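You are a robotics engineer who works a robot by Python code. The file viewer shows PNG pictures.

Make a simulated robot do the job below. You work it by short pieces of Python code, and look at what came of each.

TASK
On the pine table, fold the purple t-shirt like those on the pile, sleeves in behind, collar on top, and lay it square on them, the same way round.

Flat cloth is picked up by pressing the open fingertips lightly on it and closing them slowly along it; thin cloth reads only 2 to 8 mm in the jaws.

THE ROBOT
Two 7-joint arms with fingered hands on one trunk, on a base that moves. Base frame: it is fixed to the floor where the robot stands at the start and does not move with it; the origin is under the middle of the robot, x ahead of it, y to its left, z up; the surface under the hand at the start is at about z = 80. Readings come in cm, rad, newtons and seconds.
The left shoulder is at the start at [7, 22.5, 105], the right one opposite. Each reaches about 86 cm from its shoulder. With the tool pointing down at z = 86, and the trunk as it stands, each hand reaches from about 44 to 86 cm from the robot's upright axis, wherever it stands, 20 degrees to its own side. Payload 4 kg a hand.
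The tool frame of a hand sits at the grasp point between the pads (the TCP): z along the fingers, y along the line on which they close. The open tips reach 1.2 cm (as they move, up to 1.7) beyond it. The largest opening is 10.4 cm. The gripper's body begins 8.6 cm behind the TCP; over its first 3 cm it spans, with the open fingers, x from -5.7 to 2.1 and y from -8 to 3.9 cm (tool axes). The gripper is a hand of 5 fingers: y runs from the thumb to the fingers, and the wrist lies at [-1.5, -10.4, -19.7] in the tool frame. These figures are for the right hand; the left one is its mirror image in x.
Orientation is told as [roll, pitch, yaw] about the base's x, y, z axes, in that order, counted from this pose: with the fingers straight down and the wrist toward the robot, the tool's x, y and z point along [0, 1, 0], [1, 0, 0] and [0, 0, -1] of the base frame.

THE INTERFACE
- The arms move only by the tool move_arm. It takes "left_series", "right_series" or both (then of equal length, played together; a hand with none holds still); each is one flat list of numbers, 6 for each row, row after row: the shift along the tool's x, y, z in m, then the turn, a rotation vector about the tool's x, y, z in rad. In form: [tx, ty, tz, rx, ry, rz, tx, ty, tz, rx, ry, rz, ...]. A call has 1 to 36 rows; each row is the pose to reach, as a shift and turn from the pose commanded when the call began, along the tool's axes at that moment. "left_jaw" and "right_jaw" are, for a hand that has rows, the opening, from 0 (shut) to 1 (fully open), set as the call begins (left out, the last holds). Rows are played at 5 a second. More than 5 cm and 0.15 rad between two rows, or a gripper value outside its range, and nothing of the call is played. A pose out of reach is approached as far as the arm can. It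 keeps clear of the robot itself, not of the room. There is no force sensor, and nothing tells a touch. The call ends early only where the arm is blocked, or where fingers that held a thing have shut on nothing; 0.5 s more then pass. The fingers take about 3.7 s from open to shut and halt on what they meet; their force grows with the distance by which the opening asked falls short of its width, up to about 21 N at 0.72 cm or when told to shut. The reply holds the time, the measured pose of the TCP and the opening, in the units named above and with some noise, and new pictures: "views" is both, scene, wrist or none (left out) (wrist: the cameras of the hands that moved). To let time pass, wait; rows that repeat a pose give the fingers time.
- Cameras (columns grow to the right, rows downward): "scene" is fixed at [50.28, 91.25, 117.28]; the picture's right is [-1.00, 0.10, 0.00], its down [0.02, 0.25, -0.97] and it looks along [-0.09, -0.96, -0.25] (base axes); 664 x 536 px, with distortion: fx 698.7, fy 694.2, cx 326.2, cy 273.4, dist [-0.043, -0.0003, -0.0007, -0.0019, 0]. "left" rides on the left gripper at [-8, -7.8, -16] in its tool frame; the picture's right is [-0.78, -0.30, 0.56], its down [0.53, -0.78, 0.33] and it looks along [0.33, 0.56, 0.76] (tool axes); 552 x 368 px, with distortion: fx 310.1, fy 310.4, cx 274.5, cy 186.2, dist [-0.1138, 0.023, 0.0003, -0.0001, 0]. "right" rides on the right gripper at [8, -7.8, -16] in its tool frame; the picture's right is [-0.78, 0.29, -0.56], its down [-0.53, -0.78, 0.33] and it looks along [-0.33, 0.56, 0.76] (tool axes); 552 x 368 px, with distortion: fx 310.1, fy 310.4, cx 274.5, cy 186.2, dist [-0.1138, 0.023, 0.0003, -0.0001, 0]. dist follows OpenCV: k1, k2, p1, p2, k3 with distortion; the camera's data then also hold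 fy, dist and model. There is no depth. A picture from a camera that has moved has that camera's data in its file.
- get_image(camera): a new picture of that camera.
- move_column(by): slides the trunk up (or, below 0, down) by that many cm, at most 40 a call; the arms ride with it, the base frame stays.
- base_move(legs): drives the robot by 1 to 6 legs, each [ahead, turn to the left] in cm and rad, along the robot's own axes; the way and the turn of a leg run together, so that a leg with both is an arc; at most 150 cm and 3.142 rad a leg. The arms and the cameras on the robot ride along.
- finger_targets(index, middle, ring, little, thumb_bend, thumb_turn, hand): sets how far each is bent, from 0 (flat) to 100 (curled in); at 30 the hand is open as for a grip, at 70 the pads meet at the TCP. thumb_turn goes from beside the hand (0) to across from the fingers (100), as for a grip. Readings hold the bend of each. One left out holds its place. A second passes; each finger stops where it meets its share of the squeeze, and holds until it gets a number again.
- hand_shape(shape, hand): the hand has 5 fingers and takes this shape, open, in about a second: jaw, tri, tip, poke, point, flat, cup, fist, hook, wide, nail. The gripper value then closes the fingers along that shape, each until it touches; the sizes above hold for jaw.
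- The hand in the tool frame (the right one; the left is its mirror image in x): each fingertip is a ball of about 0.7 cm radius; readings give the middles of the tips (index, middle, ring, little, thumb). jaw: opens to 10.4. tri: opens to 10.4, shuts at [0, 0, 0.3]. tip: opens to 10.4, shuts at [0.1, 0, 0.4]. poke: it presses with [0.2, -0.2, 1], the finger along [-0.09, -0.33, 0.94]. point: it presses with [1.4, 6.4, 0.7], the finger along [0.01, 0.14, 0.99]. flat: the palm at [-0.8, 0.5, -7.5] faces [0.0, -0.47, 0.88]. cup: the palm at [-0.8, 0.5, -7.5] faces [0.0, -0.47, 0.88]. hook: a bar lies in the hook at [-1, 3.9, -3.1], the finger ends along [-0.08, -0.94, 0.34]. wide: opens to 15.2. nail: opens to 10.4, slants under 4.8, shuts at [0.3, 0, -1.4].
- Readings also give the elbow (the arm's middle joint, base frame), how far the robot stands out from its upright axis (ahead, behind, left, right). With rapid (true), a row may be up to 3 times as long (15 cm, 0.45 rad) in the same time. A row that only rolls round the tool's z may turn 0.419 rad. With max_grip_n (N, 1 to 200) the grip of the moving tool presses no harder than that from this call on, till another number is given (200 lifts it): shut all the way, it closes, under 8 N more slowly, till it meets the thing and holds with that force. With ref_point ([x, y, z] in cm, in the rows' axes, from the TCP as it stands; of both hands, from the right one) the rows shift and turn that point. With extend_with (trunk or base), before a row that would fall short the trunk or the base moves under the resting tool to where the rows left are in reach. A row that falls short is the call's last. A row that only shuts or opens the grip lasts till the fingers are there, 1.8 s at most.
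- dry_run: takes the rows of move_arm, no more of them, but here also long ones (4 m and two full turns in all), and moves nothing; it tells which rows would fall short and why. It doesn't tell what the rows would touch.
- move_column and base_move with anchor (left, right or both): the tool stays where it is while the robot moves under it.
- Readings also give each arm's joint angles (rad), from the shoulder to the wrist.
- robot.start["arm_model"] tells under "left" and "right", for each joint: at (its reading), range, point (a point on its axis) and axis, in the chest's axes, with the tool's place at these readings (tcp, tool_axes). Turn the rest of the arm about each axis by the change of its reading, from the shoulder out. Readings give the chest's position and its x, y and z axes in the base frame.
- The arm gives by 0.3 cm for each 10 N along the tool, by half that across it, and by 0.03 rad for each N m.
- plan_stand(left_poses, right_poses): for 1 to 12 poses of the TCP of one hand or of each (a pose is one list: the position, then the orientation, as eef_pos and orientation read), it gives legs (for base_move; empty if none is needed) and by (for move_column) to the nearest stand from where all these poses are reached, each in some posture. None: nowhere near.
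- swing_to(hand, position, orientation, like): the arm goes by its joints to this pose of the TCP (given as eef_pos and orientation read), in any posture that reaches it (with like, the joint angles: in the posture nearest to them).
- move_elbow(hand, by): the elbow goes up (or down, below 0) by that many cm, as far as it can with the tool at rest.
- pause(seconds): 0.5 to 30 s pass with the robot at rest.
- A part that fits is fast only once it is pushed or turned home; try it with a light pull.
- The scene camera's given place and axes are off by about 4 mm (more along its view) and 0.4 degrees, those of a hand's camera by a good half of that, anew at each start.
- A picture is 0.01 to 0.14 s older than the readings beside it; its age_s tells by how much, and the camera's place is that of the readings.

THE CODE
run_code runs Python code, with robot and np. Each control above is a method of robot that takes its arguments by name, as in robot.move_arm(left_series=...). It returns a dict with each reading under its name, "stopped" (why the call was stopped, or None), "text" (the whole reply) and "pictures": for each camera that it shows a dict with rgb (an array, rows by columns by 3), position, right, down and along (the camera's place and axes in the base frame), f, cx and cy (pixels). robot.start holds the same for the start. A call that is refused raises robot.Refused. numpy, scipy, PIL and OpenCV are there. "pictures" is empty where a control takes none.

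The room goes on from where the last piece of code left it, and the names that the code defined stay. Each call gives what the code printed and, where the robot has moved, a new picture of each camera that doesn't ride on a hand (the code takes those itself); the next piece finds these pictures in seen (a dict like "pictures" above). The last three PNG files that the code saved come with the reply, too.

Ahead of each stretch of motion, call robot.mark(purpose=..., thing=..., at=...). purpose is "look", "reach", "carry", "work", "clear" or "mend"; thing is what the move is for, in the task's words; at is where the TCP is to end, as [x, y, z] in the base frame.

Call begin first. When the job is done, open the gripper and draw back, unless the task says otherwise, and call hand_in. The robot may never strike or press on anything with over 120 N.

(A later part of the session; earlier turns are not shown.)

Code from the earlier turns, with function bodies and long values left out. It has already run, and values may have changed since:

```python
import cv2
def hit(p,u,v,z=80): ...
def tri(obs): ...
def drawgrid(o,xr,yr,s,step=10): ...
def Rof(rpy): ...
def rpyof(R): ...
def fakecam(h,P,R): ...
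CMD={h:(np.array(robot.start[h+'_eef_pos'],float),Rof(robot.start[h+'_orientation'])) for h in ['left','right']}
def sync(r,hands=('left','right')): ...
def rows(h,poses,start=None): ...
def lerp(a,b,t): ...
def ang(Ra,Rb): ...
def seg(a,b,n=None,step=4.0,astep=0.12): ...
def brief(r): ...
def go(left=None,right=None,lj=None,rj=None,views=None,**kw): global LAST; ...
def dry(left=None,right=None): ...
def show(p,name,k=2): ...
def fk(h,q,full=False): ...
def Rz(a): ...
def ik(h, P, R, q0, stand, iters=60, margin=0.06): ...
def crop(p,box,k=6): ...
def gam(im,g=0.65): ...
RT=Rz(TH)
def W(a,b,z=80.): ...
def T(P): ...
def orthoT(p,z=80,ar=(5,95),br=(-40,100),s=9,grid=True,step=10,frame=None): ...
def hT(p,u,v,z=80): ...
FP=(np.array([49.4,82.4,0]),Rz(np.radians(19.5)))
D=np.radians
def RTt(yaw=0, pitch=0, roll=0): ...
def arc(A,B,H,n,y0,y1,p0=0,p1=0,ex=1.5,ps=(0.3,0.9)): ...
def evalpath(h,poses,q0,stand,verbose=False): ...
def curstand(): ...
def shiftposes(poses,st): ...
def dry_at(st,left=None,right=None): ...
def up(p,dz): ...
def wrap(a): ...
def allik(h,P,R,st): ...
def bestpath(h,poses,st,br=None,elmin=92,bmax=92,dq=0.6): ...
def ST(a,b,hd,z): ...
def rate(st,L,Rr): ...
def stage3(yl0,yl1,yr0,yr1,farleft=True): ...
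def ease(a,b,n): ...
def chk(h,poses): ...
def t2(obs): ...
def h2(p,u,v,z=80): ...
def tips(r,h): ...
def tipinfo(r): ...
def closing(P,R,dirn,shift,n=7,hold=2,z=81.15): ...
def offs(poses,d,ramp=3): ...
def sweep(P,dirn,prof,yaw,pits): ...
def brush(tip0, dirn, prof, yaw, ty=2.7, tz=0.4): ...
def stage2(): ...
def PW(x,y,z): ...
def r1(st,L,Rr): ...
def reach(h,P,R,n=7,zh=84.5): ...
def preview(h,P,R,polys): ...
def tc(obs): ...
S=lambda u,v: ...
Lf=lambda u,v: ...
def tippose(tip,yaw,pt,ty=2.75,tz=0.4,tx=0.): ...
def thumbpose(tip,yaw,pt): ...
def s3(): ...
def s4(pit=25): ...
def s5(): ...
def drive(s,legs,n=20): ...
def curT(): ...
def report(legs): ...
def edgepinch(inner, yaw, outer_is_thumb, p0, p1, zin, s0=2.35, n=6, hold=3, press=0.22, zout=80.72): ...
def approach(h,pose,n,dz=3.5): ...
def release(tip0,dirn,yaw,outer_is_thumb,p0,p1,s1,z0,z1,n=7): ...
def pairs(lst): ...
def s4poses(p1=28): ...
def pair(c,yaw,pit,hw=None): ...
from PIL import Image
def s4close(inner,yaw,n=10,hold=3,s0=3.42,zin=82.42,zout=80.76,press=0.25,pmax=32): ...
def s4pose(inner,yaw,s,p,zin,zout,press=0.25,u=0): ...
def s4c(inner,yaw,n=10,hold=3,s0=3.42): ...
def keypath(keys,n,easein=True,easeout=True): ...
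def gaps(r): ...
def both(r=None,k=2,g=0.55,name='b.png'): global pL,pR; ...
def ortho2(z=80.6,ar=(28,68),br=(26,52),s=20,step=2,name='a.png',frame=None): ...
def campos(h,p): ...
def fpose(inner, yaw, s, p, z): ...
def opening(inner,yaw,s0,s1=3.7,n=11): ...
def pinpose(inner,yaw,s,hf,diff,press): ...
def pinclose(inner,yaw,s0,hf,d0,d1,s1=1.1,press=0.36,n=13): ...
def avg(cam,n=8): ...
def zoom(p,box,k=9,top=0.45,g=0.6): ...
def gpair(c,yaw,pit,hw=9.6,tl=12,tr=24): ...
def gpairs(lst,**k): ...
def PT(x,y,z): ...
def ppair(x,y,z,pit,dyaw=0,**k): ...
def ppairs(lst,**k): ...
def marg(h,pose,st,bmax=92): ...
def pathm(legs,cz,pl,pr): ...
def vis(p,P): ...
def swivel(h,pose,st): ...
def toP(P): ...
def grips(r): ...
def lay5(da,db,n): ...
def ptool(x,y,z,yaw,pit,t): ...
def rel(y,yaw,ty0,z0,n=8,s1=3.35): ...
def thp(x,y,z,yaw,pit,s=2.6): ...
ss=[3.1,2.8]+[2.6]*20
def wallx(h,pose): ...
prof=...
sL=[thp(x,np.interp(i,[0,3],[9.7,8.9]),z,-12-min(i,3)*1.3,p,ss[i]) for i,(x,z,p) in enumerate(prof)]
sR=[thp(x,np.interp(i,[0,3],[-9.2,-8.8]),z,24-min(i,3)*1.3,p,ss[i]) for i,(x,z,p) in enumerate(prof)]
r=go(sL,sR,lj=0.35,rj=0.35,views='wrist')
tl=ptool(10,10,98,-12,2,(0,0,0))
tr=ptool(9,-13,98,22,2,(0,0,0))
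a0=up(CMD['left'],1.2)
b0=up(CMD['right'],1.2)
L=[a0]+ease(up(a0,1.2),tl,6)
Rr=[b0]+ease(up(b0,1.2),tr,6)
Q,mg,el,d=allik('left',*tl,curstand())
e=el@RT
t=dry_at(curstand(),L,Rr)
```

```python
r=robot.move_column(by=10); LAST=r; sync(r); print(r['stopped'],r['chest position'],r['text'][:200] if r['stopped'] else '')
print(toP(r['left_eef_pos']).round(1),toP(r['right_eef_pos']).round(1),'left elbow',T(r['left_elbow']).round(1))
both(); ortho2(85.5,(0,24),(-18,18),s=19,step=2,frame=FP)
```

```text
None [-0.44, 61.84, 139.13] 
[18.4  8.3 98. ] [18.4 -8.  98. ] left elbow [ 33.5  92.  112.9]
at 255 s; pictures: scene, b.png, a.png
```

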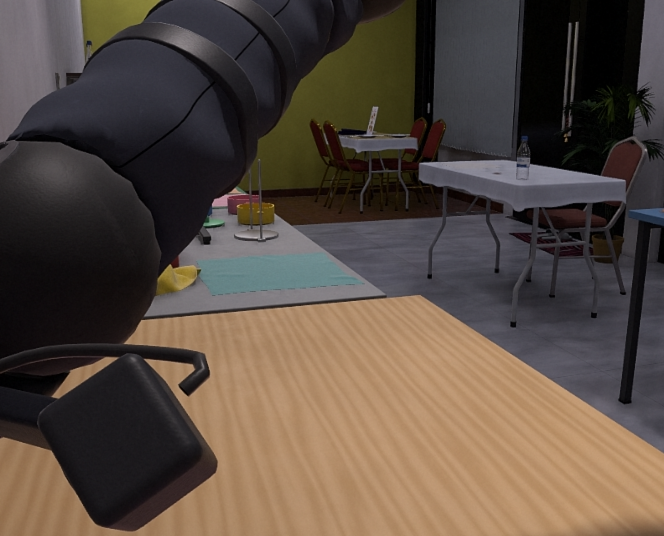

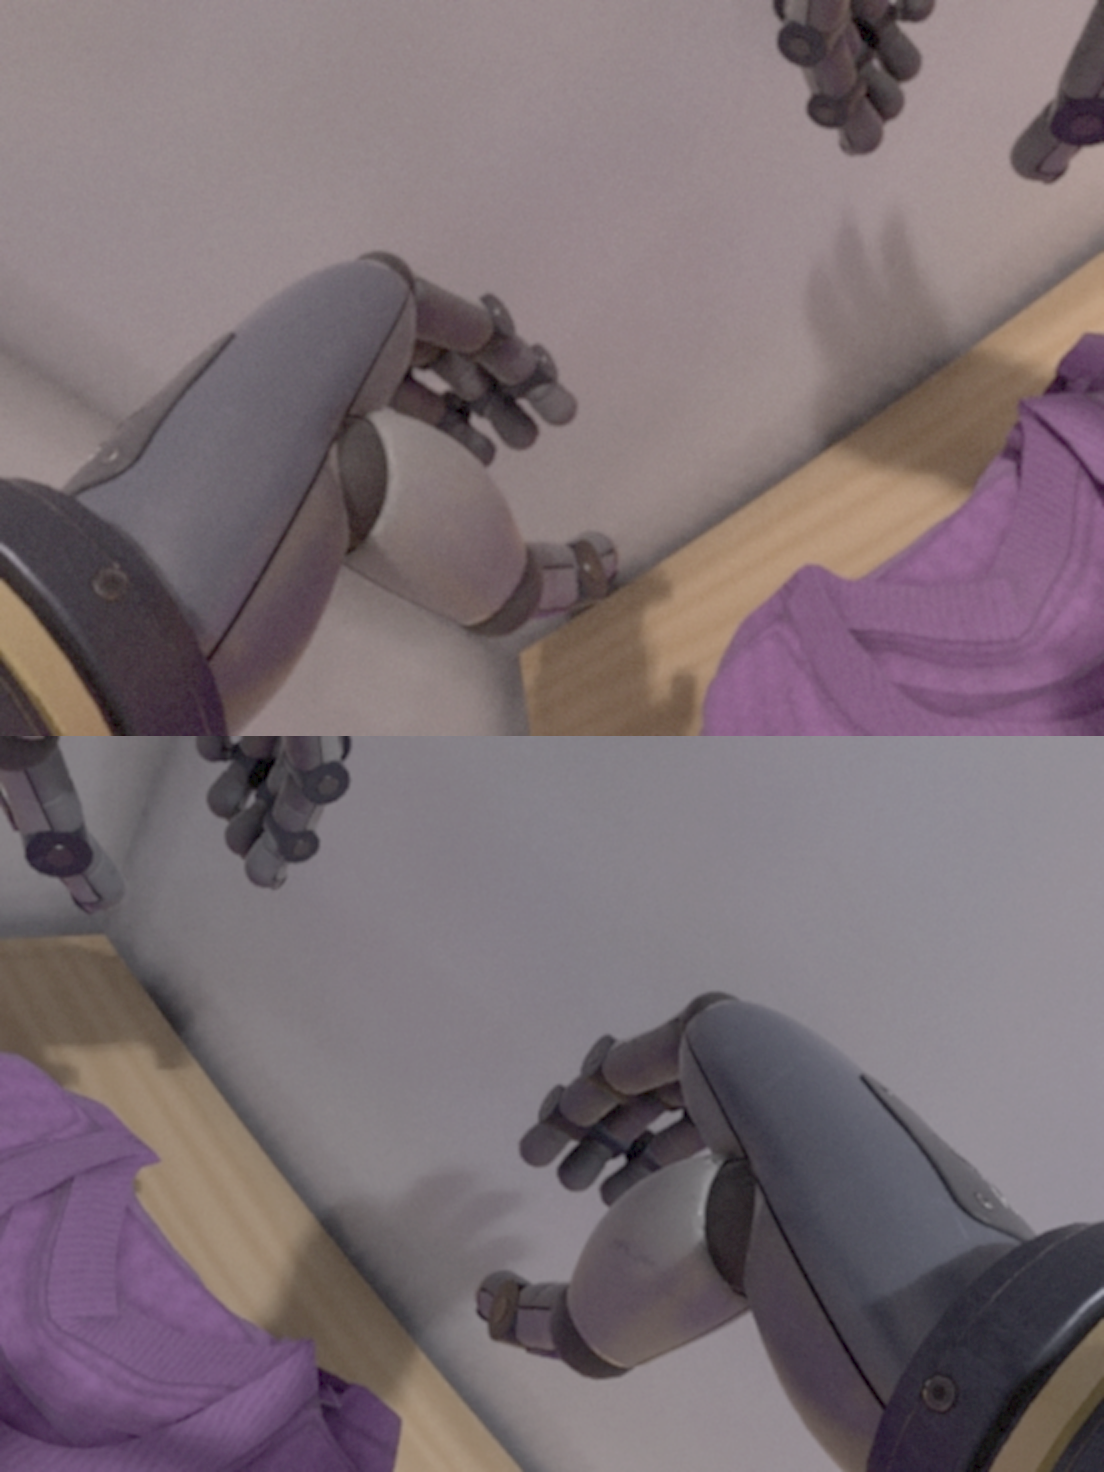

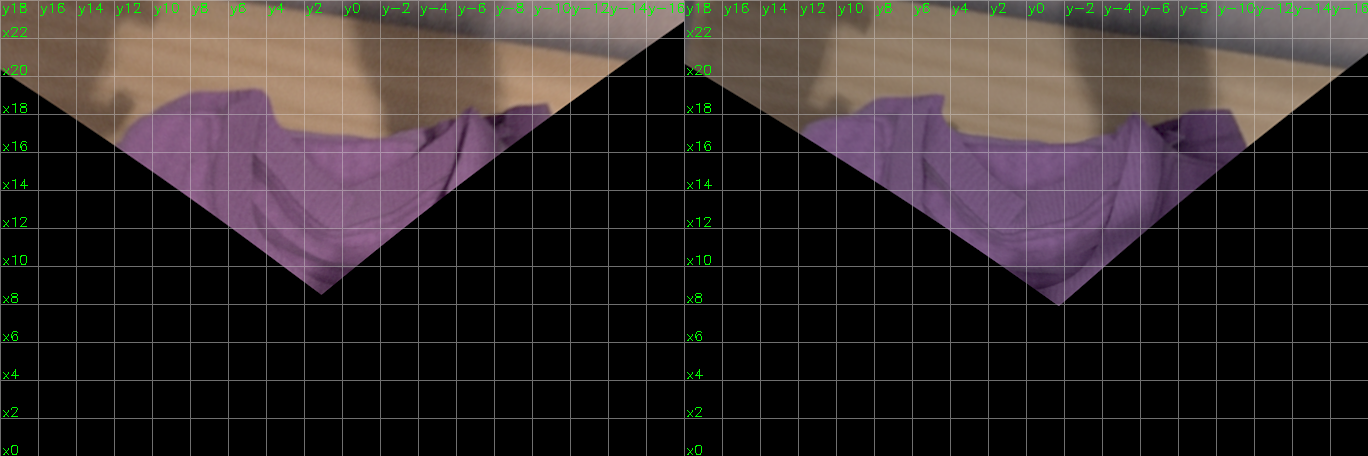

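```python
legs=[[-22,float(D(-5))]]; report(legs)
robot.mark(purpose='clear',thing='folded purple t-shirt on the pile',at=[float(x) for x in PW(-10,4,106)])
r=robot.base_move(legs=legs); LAST=r; print(r['stopped'])
r=robot.pause(seconds=0.5); LAST=r; sync(r); s=curT(); print(s[0],s[1],np.degrees(s[2]),toP(r['left_eef_pos']).round(1),toP(r['right_eef_pos']).round(1),'left elbow',T(r['left_elbow']).round(1))
both(); ortho2(85,(-24,24),(-20,20),s=16,step=4,frame=FP)
tl=ptool(-11,4,107,-8,2,(0,0,0)); tr=ptool(-11,-15,107,14,2,(0,0,0))
Q,mg,el,d=allik('left',*tl,curstand()); e=el@RT; print([(round(float(Q[1][i][2]),2),e[i][1:].round(0).tolist()) for i in np.argsort(-Q[1][:,2]) if -0.9<Q[1][i][2]<0 and e[i][2]<130][::2])
```

```text
end [-10.6  58.7   2.9]
left_eef_pos [61. 74. 98.] [80. 82. 98.] [61. 74. 98.]
left_elbow [ 14.  88. 113.] [ 33.  92. 113.] [ 14.  88. 113.]
right_eef_pos [62. 58. 98.] [82. 66. 98.] [62. 58. 98.]
right_elbow [ 27.  30. 126.] [ 50.  35. 126.] [ 27.  30. 126.]
column max a 4.4
None
-10.774428631066 58.59451584981367 3.387758540642101 [-3.   3.7 98.2] [ -4.4 -12.6  98.2] left elbow [ 14.   87.9 112.9]
[(-0.03, [75.0, 113.0]), (-0.16, [79.0, 112.0]), (-0.28, [82.0, 113.0]), (-0.41, [86.0, 113.0]), (-0.55, [89.0, 115.0]), (-0.7, [92.0, 117.0]), (-0.86, [94.0, 119.0])]
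at 258 s; pictures: scene, b.png, a.png
```

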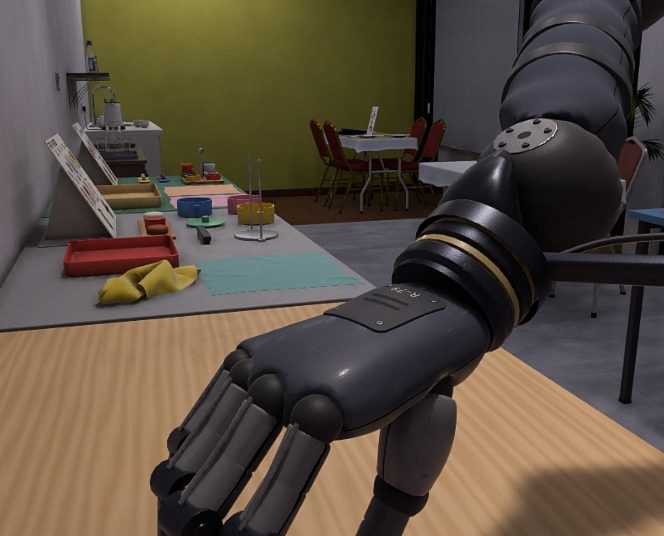

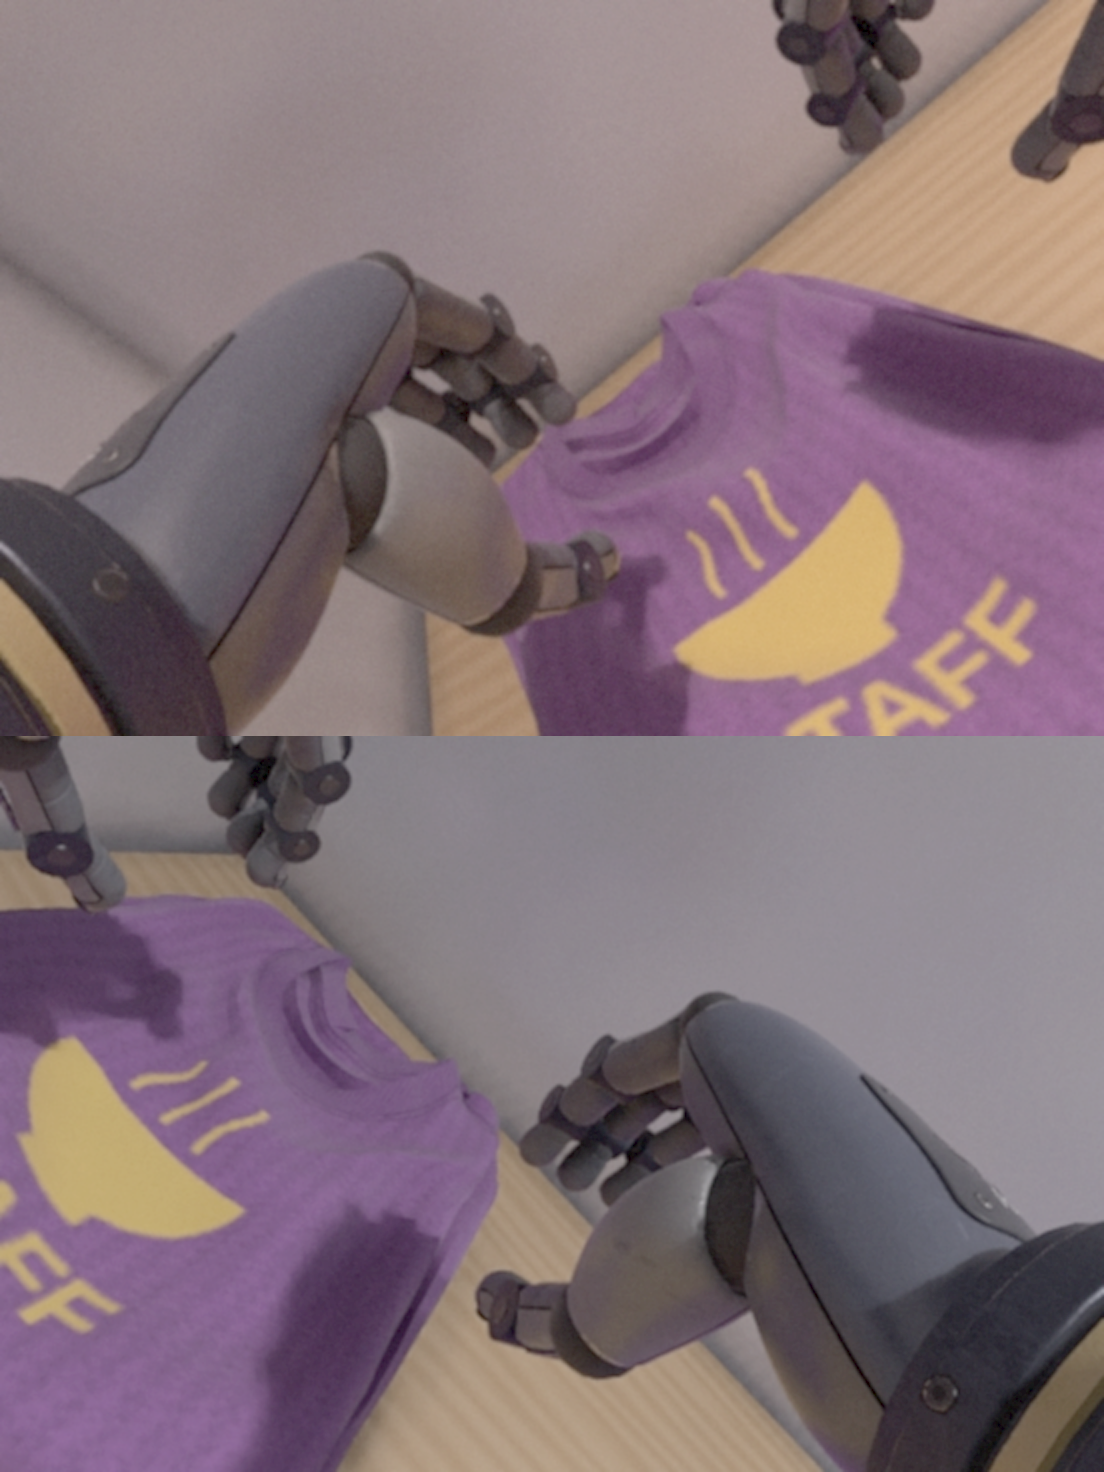

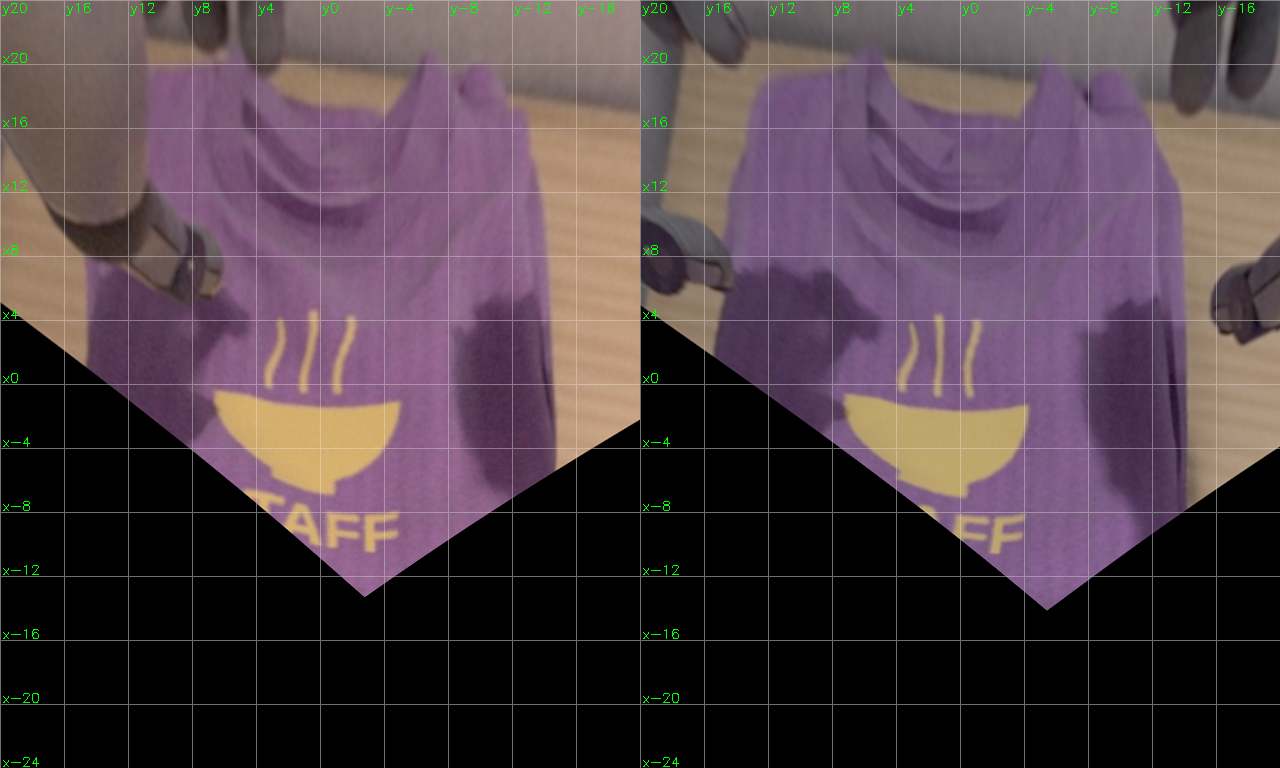

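```python
tl=ptool(-19,0,110,-8,3,(0,0,0)); tr=ptool(-19,-21,110,16,3,(0,0,0))
Q,mg,el,d=allik('left',*tl,curstand()); e=el@RT; print([(round(float(Q[1][i][2]),2),e[i][1:].round(0).tolist()) for i in np.argsort(-Q[1][:,2]) if -0.9<Q[1][i][2]<0 and e[i][2]<130][::2])
L=ease(CMD['left'],tl,9); Rr=ease(CMD['right'],tr,9)
print(chk('left',L),chk('right',Rr),[round(float(np.linalg.norm(campos('left',a)-campos('right',b))),1) for a,b in zip(L,Rr)])
fl=fakecam('left',*tl); fr_=fakecam('right',*tr); print([vis(fl,PW(-18,y,83)) for y in (-14,0,14)],[vis(fr_,PW(-18,y,83)) for y in (-14,0,14)])
print(dry_at(curstand(),L,Rr), LAST['left_joint angles'])
```

```text
[(-0.04, [67.0, 113.0]), (-0.15, [71.0, 111.0]), (-0.25, [75.0, 110.0]), (-0.35, [79.0, 110.0]), (-0.46, [83.0, 111.0]), (-0.58, [86.0, 112.0]), (-0.71, [90.0, 114.0]), (-0.85, [93.0, 117.0])]
(np.float64(2.63), np.float64(0.053)) (np.float64(2.68), np.float64(0.045)) [9.3, 9.2, 9.2, 9.1, 9.1, 9.0, 9.0, 9.0, 8.9]
[(483, 219, True), (391, 285, True), (310, 339, True)] [(118, 248, True), (38, 168, True), (-39, 87, False)]
every row is in reach [0.583, 0.192, -0.492, 1.147, 0.271, -0.565, 0.164]
at 258 s; pictures: scene
```

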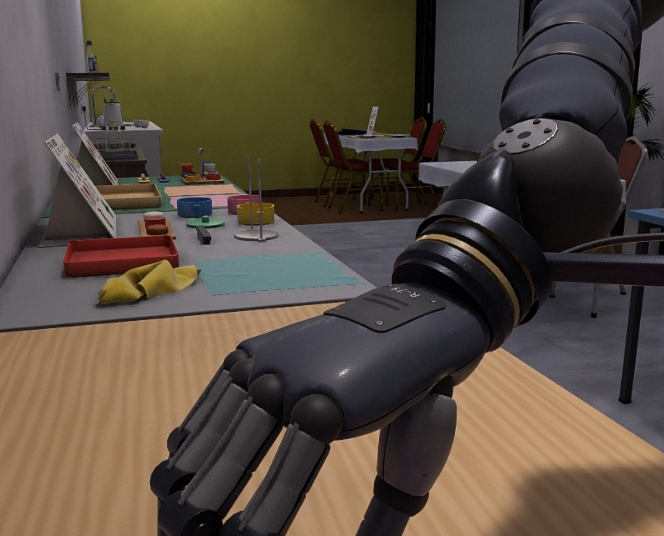

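```python
tl=ptool(-19,1,110,-8,3,(0,0,0)); tr=ptool(-22,-23,110,22,3,(0,0,0))
L=ease(CMD['left'],tl,10); Rr=ease(CMD['right'],tr,10)
t=dry_at(curstand(),L,Rr); print(t)
if 'every row' in t:
    robot.mark(purpose='clear',thing='folded purple t-shirt on the pile',at=[float(x) for x in tl[0]])
    r=go(L,Rr,lj=1,rj=1); print('left elbow',T(r['left_elbow']).round(1))
    pL,pR=avg('left',4),avg('right',4); pL25,pR25=pL,pR
    Image.fromarray(np.vstack([np.asarray(gam(cv2.resize(p['rgb'],None,fx=2,fy=2,interpolation=cv2.INTER_CUBIC),0.65)) for p in (pL,pR)])).save('b.png')
    ortho2(85,(-26,24),(-20,20),s=16,step=4,frame=FP)
```

```text
every row is in reach
t 260.6 stopped None
  left [31.22, 77.03, 109.93] [0.005, -0.053, 0.197] w 9.58 q [0.59, 0.227, -0.632, 1.866, 0.141, -1.625, 0.623] elb [-3.1, 89.9, 113.1] | err [ 0.06  0.03 -0.07]
  right [36.42, 53.39, 109.94] [0.0, -0.052, 0.724] w 9.61 q [1.792, 0.824, -2.183, 1.904, 0.908, -0.585, 1.025] elb [19.01, 18.8, 143.2] | err [ 0.08  0.01 -0.06]
  base [-21.65, 55.5, 0.249] chest [-21.56, 55.53, 139.15]
left elbow [ 14.   88.9 113.1]
at 263 s; pictures: scene, b.png, a.png
```

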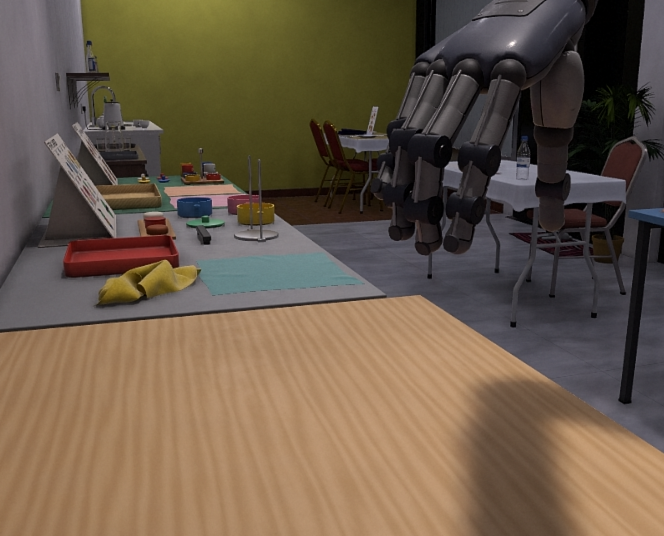

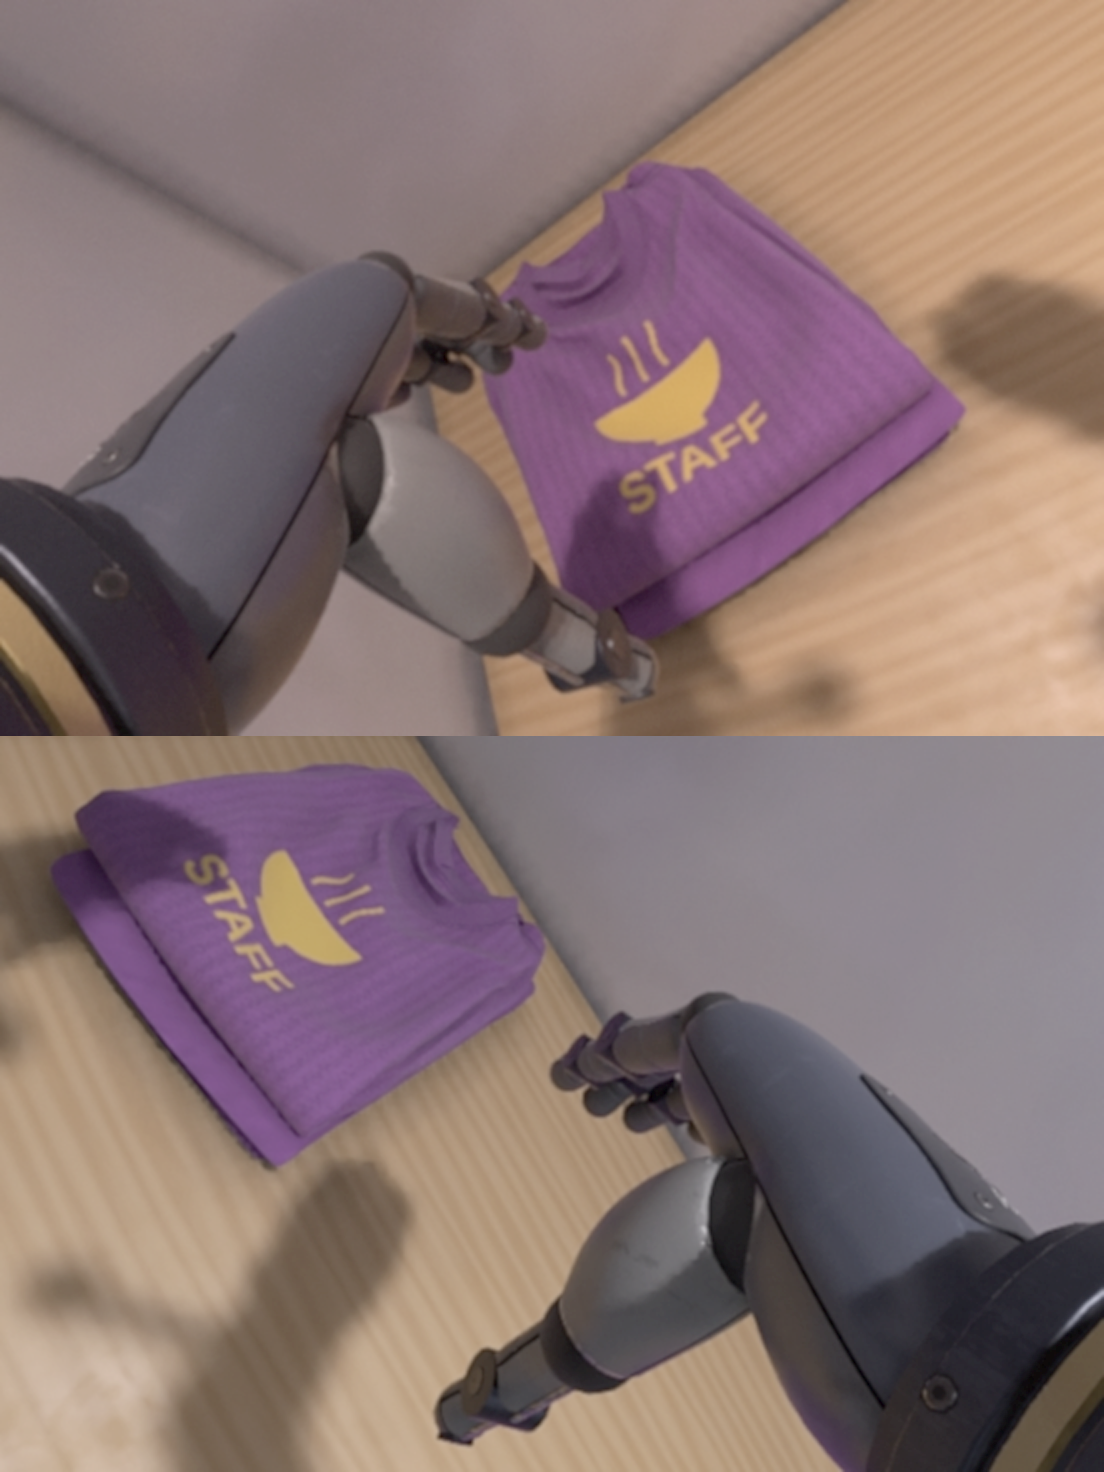

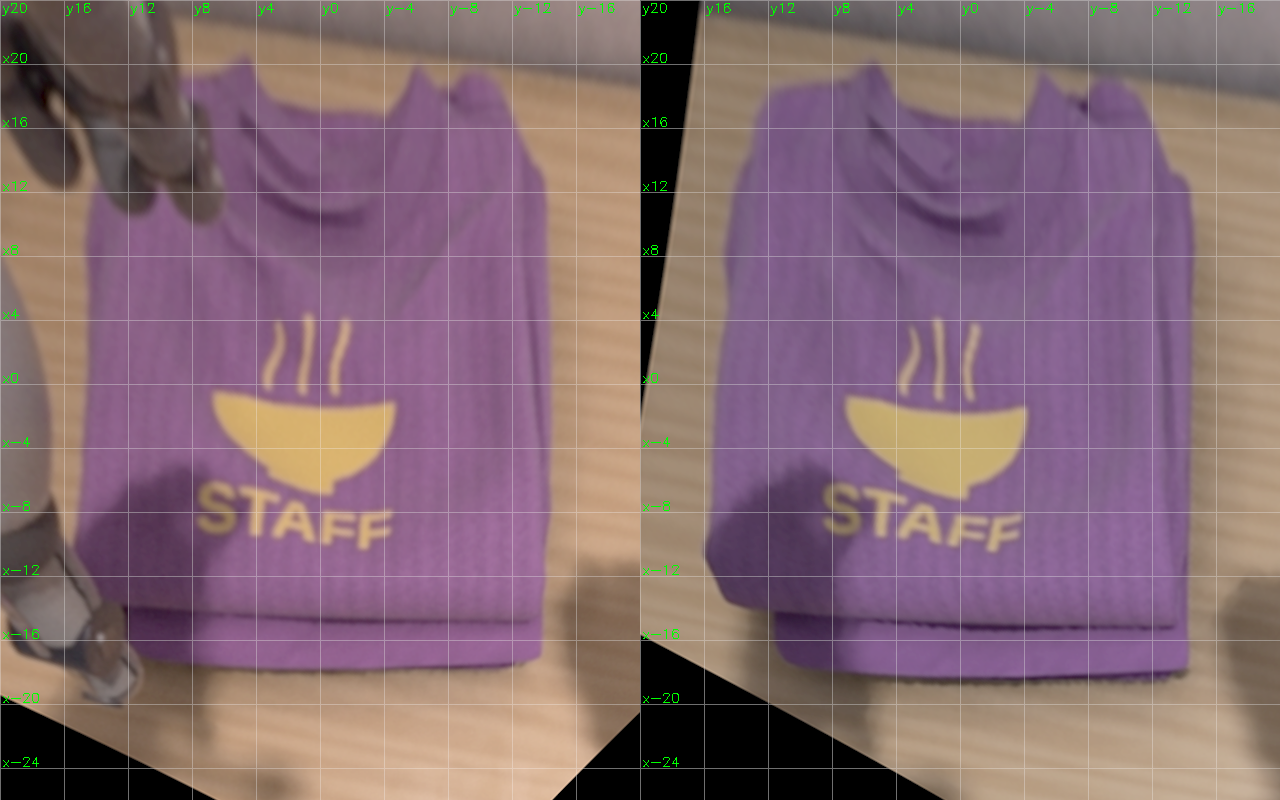

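```python
Image.fromarray(zoom(pL,(230,60,500,340),5,0.75,0.9)).save('b.png')
Image.fromarray(zoom(pR,(10,0,290,230),5,0.65,0.9)).save('c.png')
def t2(nm,a,b):
    X,e=tri([(pL,a[0]/2-.25,a[1]/2-.25),(pR,b[0]/2-.25,(b[1]-736)/2-.25)]); print(nm,toP(X).round(2),np.round(e,1).tolist()); return toP(X)
t2('bowl L',(595,425),(281,850)); t2('bowl R',(712,338),(361,960)); t2('steam mid top',(626,337),(362,892))
t2('collar tip L',(526,261),(459,817)); t2('collar tip R',(606,191),(517,898))
t2('F end',(768,416),(293,989)); t2('pile near R corner',(965,411),(279,1165)); t2('fold R corner',(931,385),(300,1133)); t2('shoulder R',(645,163),(535,924)); t2('pile far R',(705,171),(534,990));t2('fold L',(563,590),(105,792))
```

```text
bowl L [-1.84  6.31 86.3 ] [[0.5, 1.1], [1.1, -0.4]]
bowl R [-2.8  -4.89 86.71] [[0.4, 0.8], [0.8, -0.3]]
steam mid top [ 1.81  0.19 87.09] [[1.5, 2.6], [2.6, -1.3]]
collar tip L [16.16  3.47 88.26] [[0.3, 0.4], [0.4, -0.2]]
collar tip R [15.7  -6.25 88.08] [[0.5, 0.8], [0.8, -0.4]]
F end [-9.86 -4.61 86.84] [[-1.0, -2.8], [-2.8, 0.8]]
pile near R corner [-16.64 -13.97  83.01] [[0.4, 0.8], [0.7, -0.3]]
fold R corner [-14.82 -13.27  85.1 ] [[0.7, 1.4], [1.3, -0.5]]
shoulder R [ 11.62 -10.04  90.94] [[0.3, 0.6], [0.5, -0.3]]
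pile far R [ 13.47 -14.07  84.11] [[-0.2, -0.4], [-0.4, 0.2]]
fold L [-11.22  14.73  86.34] [[0.2, 0.7], [0.8, -0.1]]
at 263 s; pictures: b.png, c.png
```

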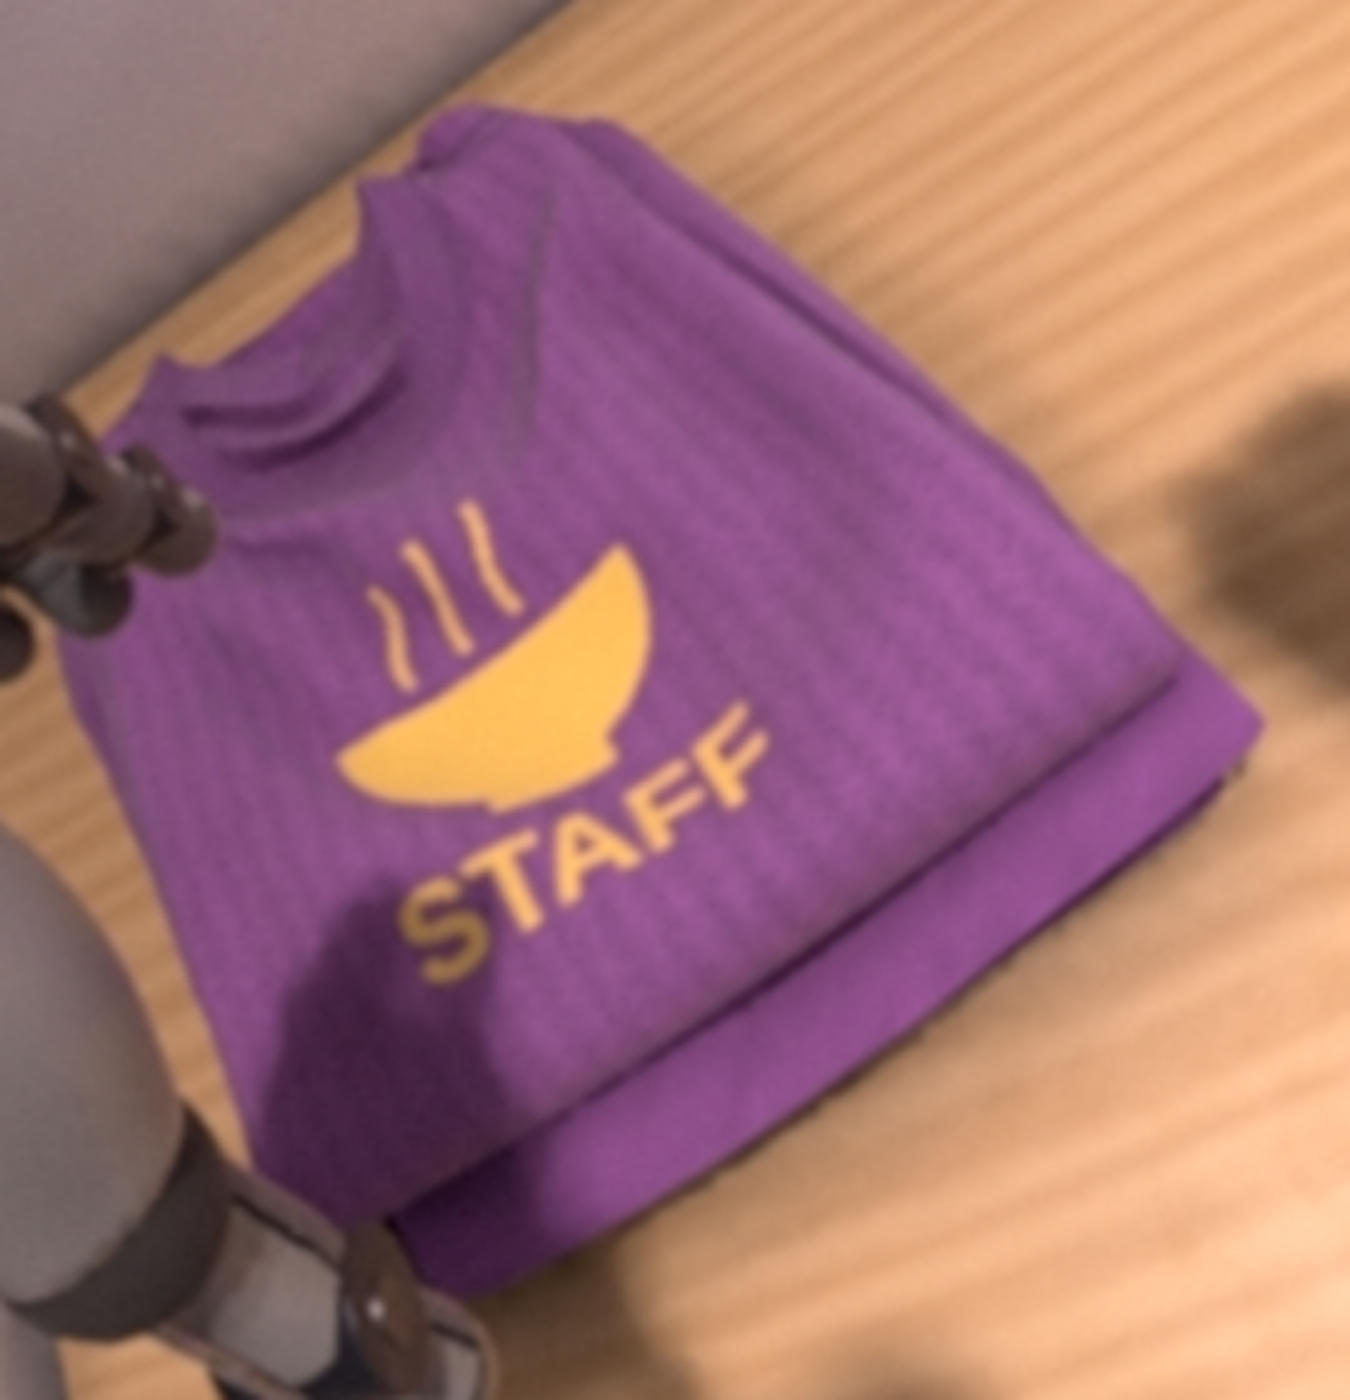

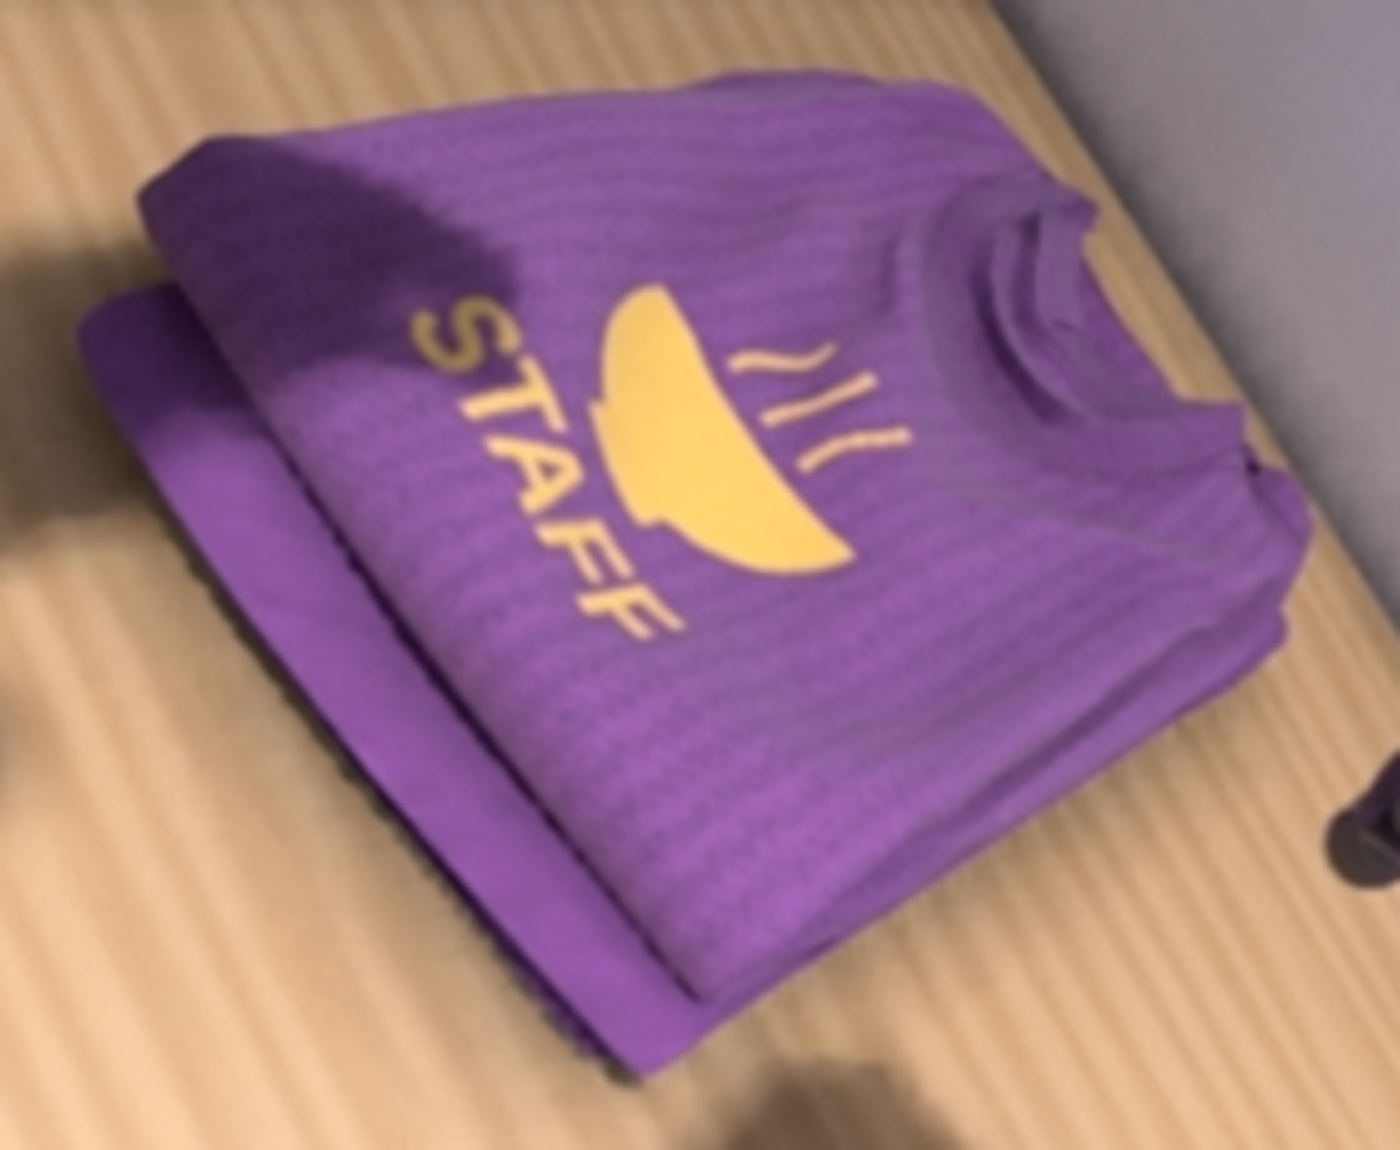

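```python
hl=ptool(-12.5,10,91,-8,12,(0,0,0)); hr=ptool(-13.5,-9.5,91,20,12,(0,0,0))
gl_=ptool(-12,10,84.5,-8,14,(0,0,0)); gr_=ptool(-13,-9.5,84.5,20,14,(0,0,0))
bl=ptool(-16,9.5,86,-8,20,(0,0,0)); br=ptool(-16,-10,86,20,20,(0,0,0))
st=curstand()
for p in (hl,gl_,bl):
    Q,mg,el,d=allik('left',*p,st); e=el@RT; print(round(d,1),[(round(float(Q[1][i][2]),2),e[i][1:].round(0).tolist()) for i in np.argsort(-Q[1][:,2]) if -1.2<Q[1][i][2]<-0.2 and e[i][2]<130][::2])
L=ease(CMD['left'],hl,9); Rr=ease(CMD['right'],hr,9)
print(chk('left',L),chk('right',Rr),[round(float(np.linalg.norm(campos('left',a)-campos('right',b))),1) for a,b in zip(L+[gl_,bl],Rr+[gr_,br])])
print(dry_at(st,L+[gl_,bl],Rr+[gr_,br]))
```

```text
51.4 [(-0.2, [85.0, 108.0]), (-0.34, [88.0, 109.0]), (-0.49, [91.0, 110.0]), (-0.65, [94.0, 111.0]), (-0.82, [96.0, 113.0]), (-1.0, [98.0, 115.0]), (-1.2, [99.0, 118.0])]
55.8 [(-0.21, [84.0, 108.0]), (-0.36, [87.0, 108.0]), (-0.52, [89.0, 109.0]), (-0.68, [91.0, 110.0]), (-0.85, [93.0, 112.0]), (-1.04, [95.0, 114.0])]
52.0 [(-0.24, [84.0, 107.0]), (-0.38, [87.0, 107.0]), (-0.53, [90.0, 108.0]), (-0.69, [93.0, 109.0]), (-0.86, [95.0, 111.0]), (-1.04, [97.0, 113.0])]
(np.float64(2.86), np.float64(0.02)) (np.float64(3.22), np.float64(0.021)) [13.4, 13.0, 12.5, 11.9, 11.4, 10.8, 10.3, 9.9, 9.5, 9.7, 10.2]
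every row is in reach
at 265 s; pictures: scene
```

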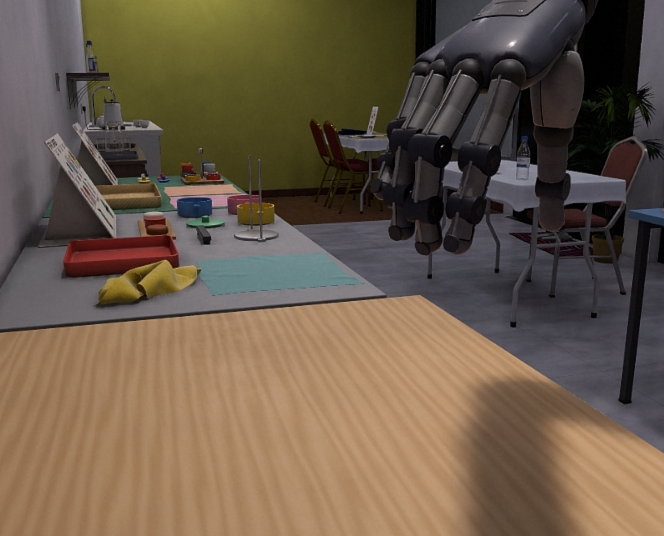

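```python
robot.mark(purpose='mend',thing='fold of the purple t-shirt (draw it level with the pile)',at=[float(x) for x in gl_[0]])
r=robot.move_elbow(hand='left',by=-5); LAST=r; print(r['stopped'],'left elbow',T(r['left_elbow']).round(1),r['left_joint angles'])
if r['left_joint angles'][2]>-0.5:
    r=go(L,Rr,lj=0.39,rj=0.39); print('left elbow',T(r['left_elbow']).round(1))
    pL,pR=avg('left',4),avg('right',4); pL26,pR26=pL,pR
    Image.fromarray(np.vstack([np.asarray(gam(cv2.resize(p['rgb'],None,fx=2,fy=2,interpolation=cv2.INTER_CUBIC),0.65)) for p in (pL,pR)])).save('b.png')
    ortho2(82.6,(-24,0),(-18,18),s=19,step=2,frame=FP)
```

```text
None left elbow [ 11.6  82.5 110.7] [0.475, 0.028, -0.429, 1.862, -0.038, -1.635, 0.38]
t 268.2 stopped None
  left [34.32, 87.63, 90.96] [0.004, -0.208, 0.201] w 4.19 q [0.332, 0.288, -0.482, 1.408, 0.023, -0.801, 0.506] elb [-10.8, 90.2, 109.5] | err [ 0.04 -0.02 -0.04]
  right [39.85, 68.89, 90.91] [-0.002, -0.206, 0.689] w 4.12 q [1.124, 0.321, -1.874, 1.206, 0.229, -0.504, 1.414] elb [20.5, 34.2, 124.7] | err [ 0.   -0.05 -0.09]
  base [-21.65, 55.5, 0.249] chest [-21.6, 55.47, 139.06]
left elbow [  6.5  90.6 109.5]
at 268 s; pictures: scene, b.png, a.png
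```

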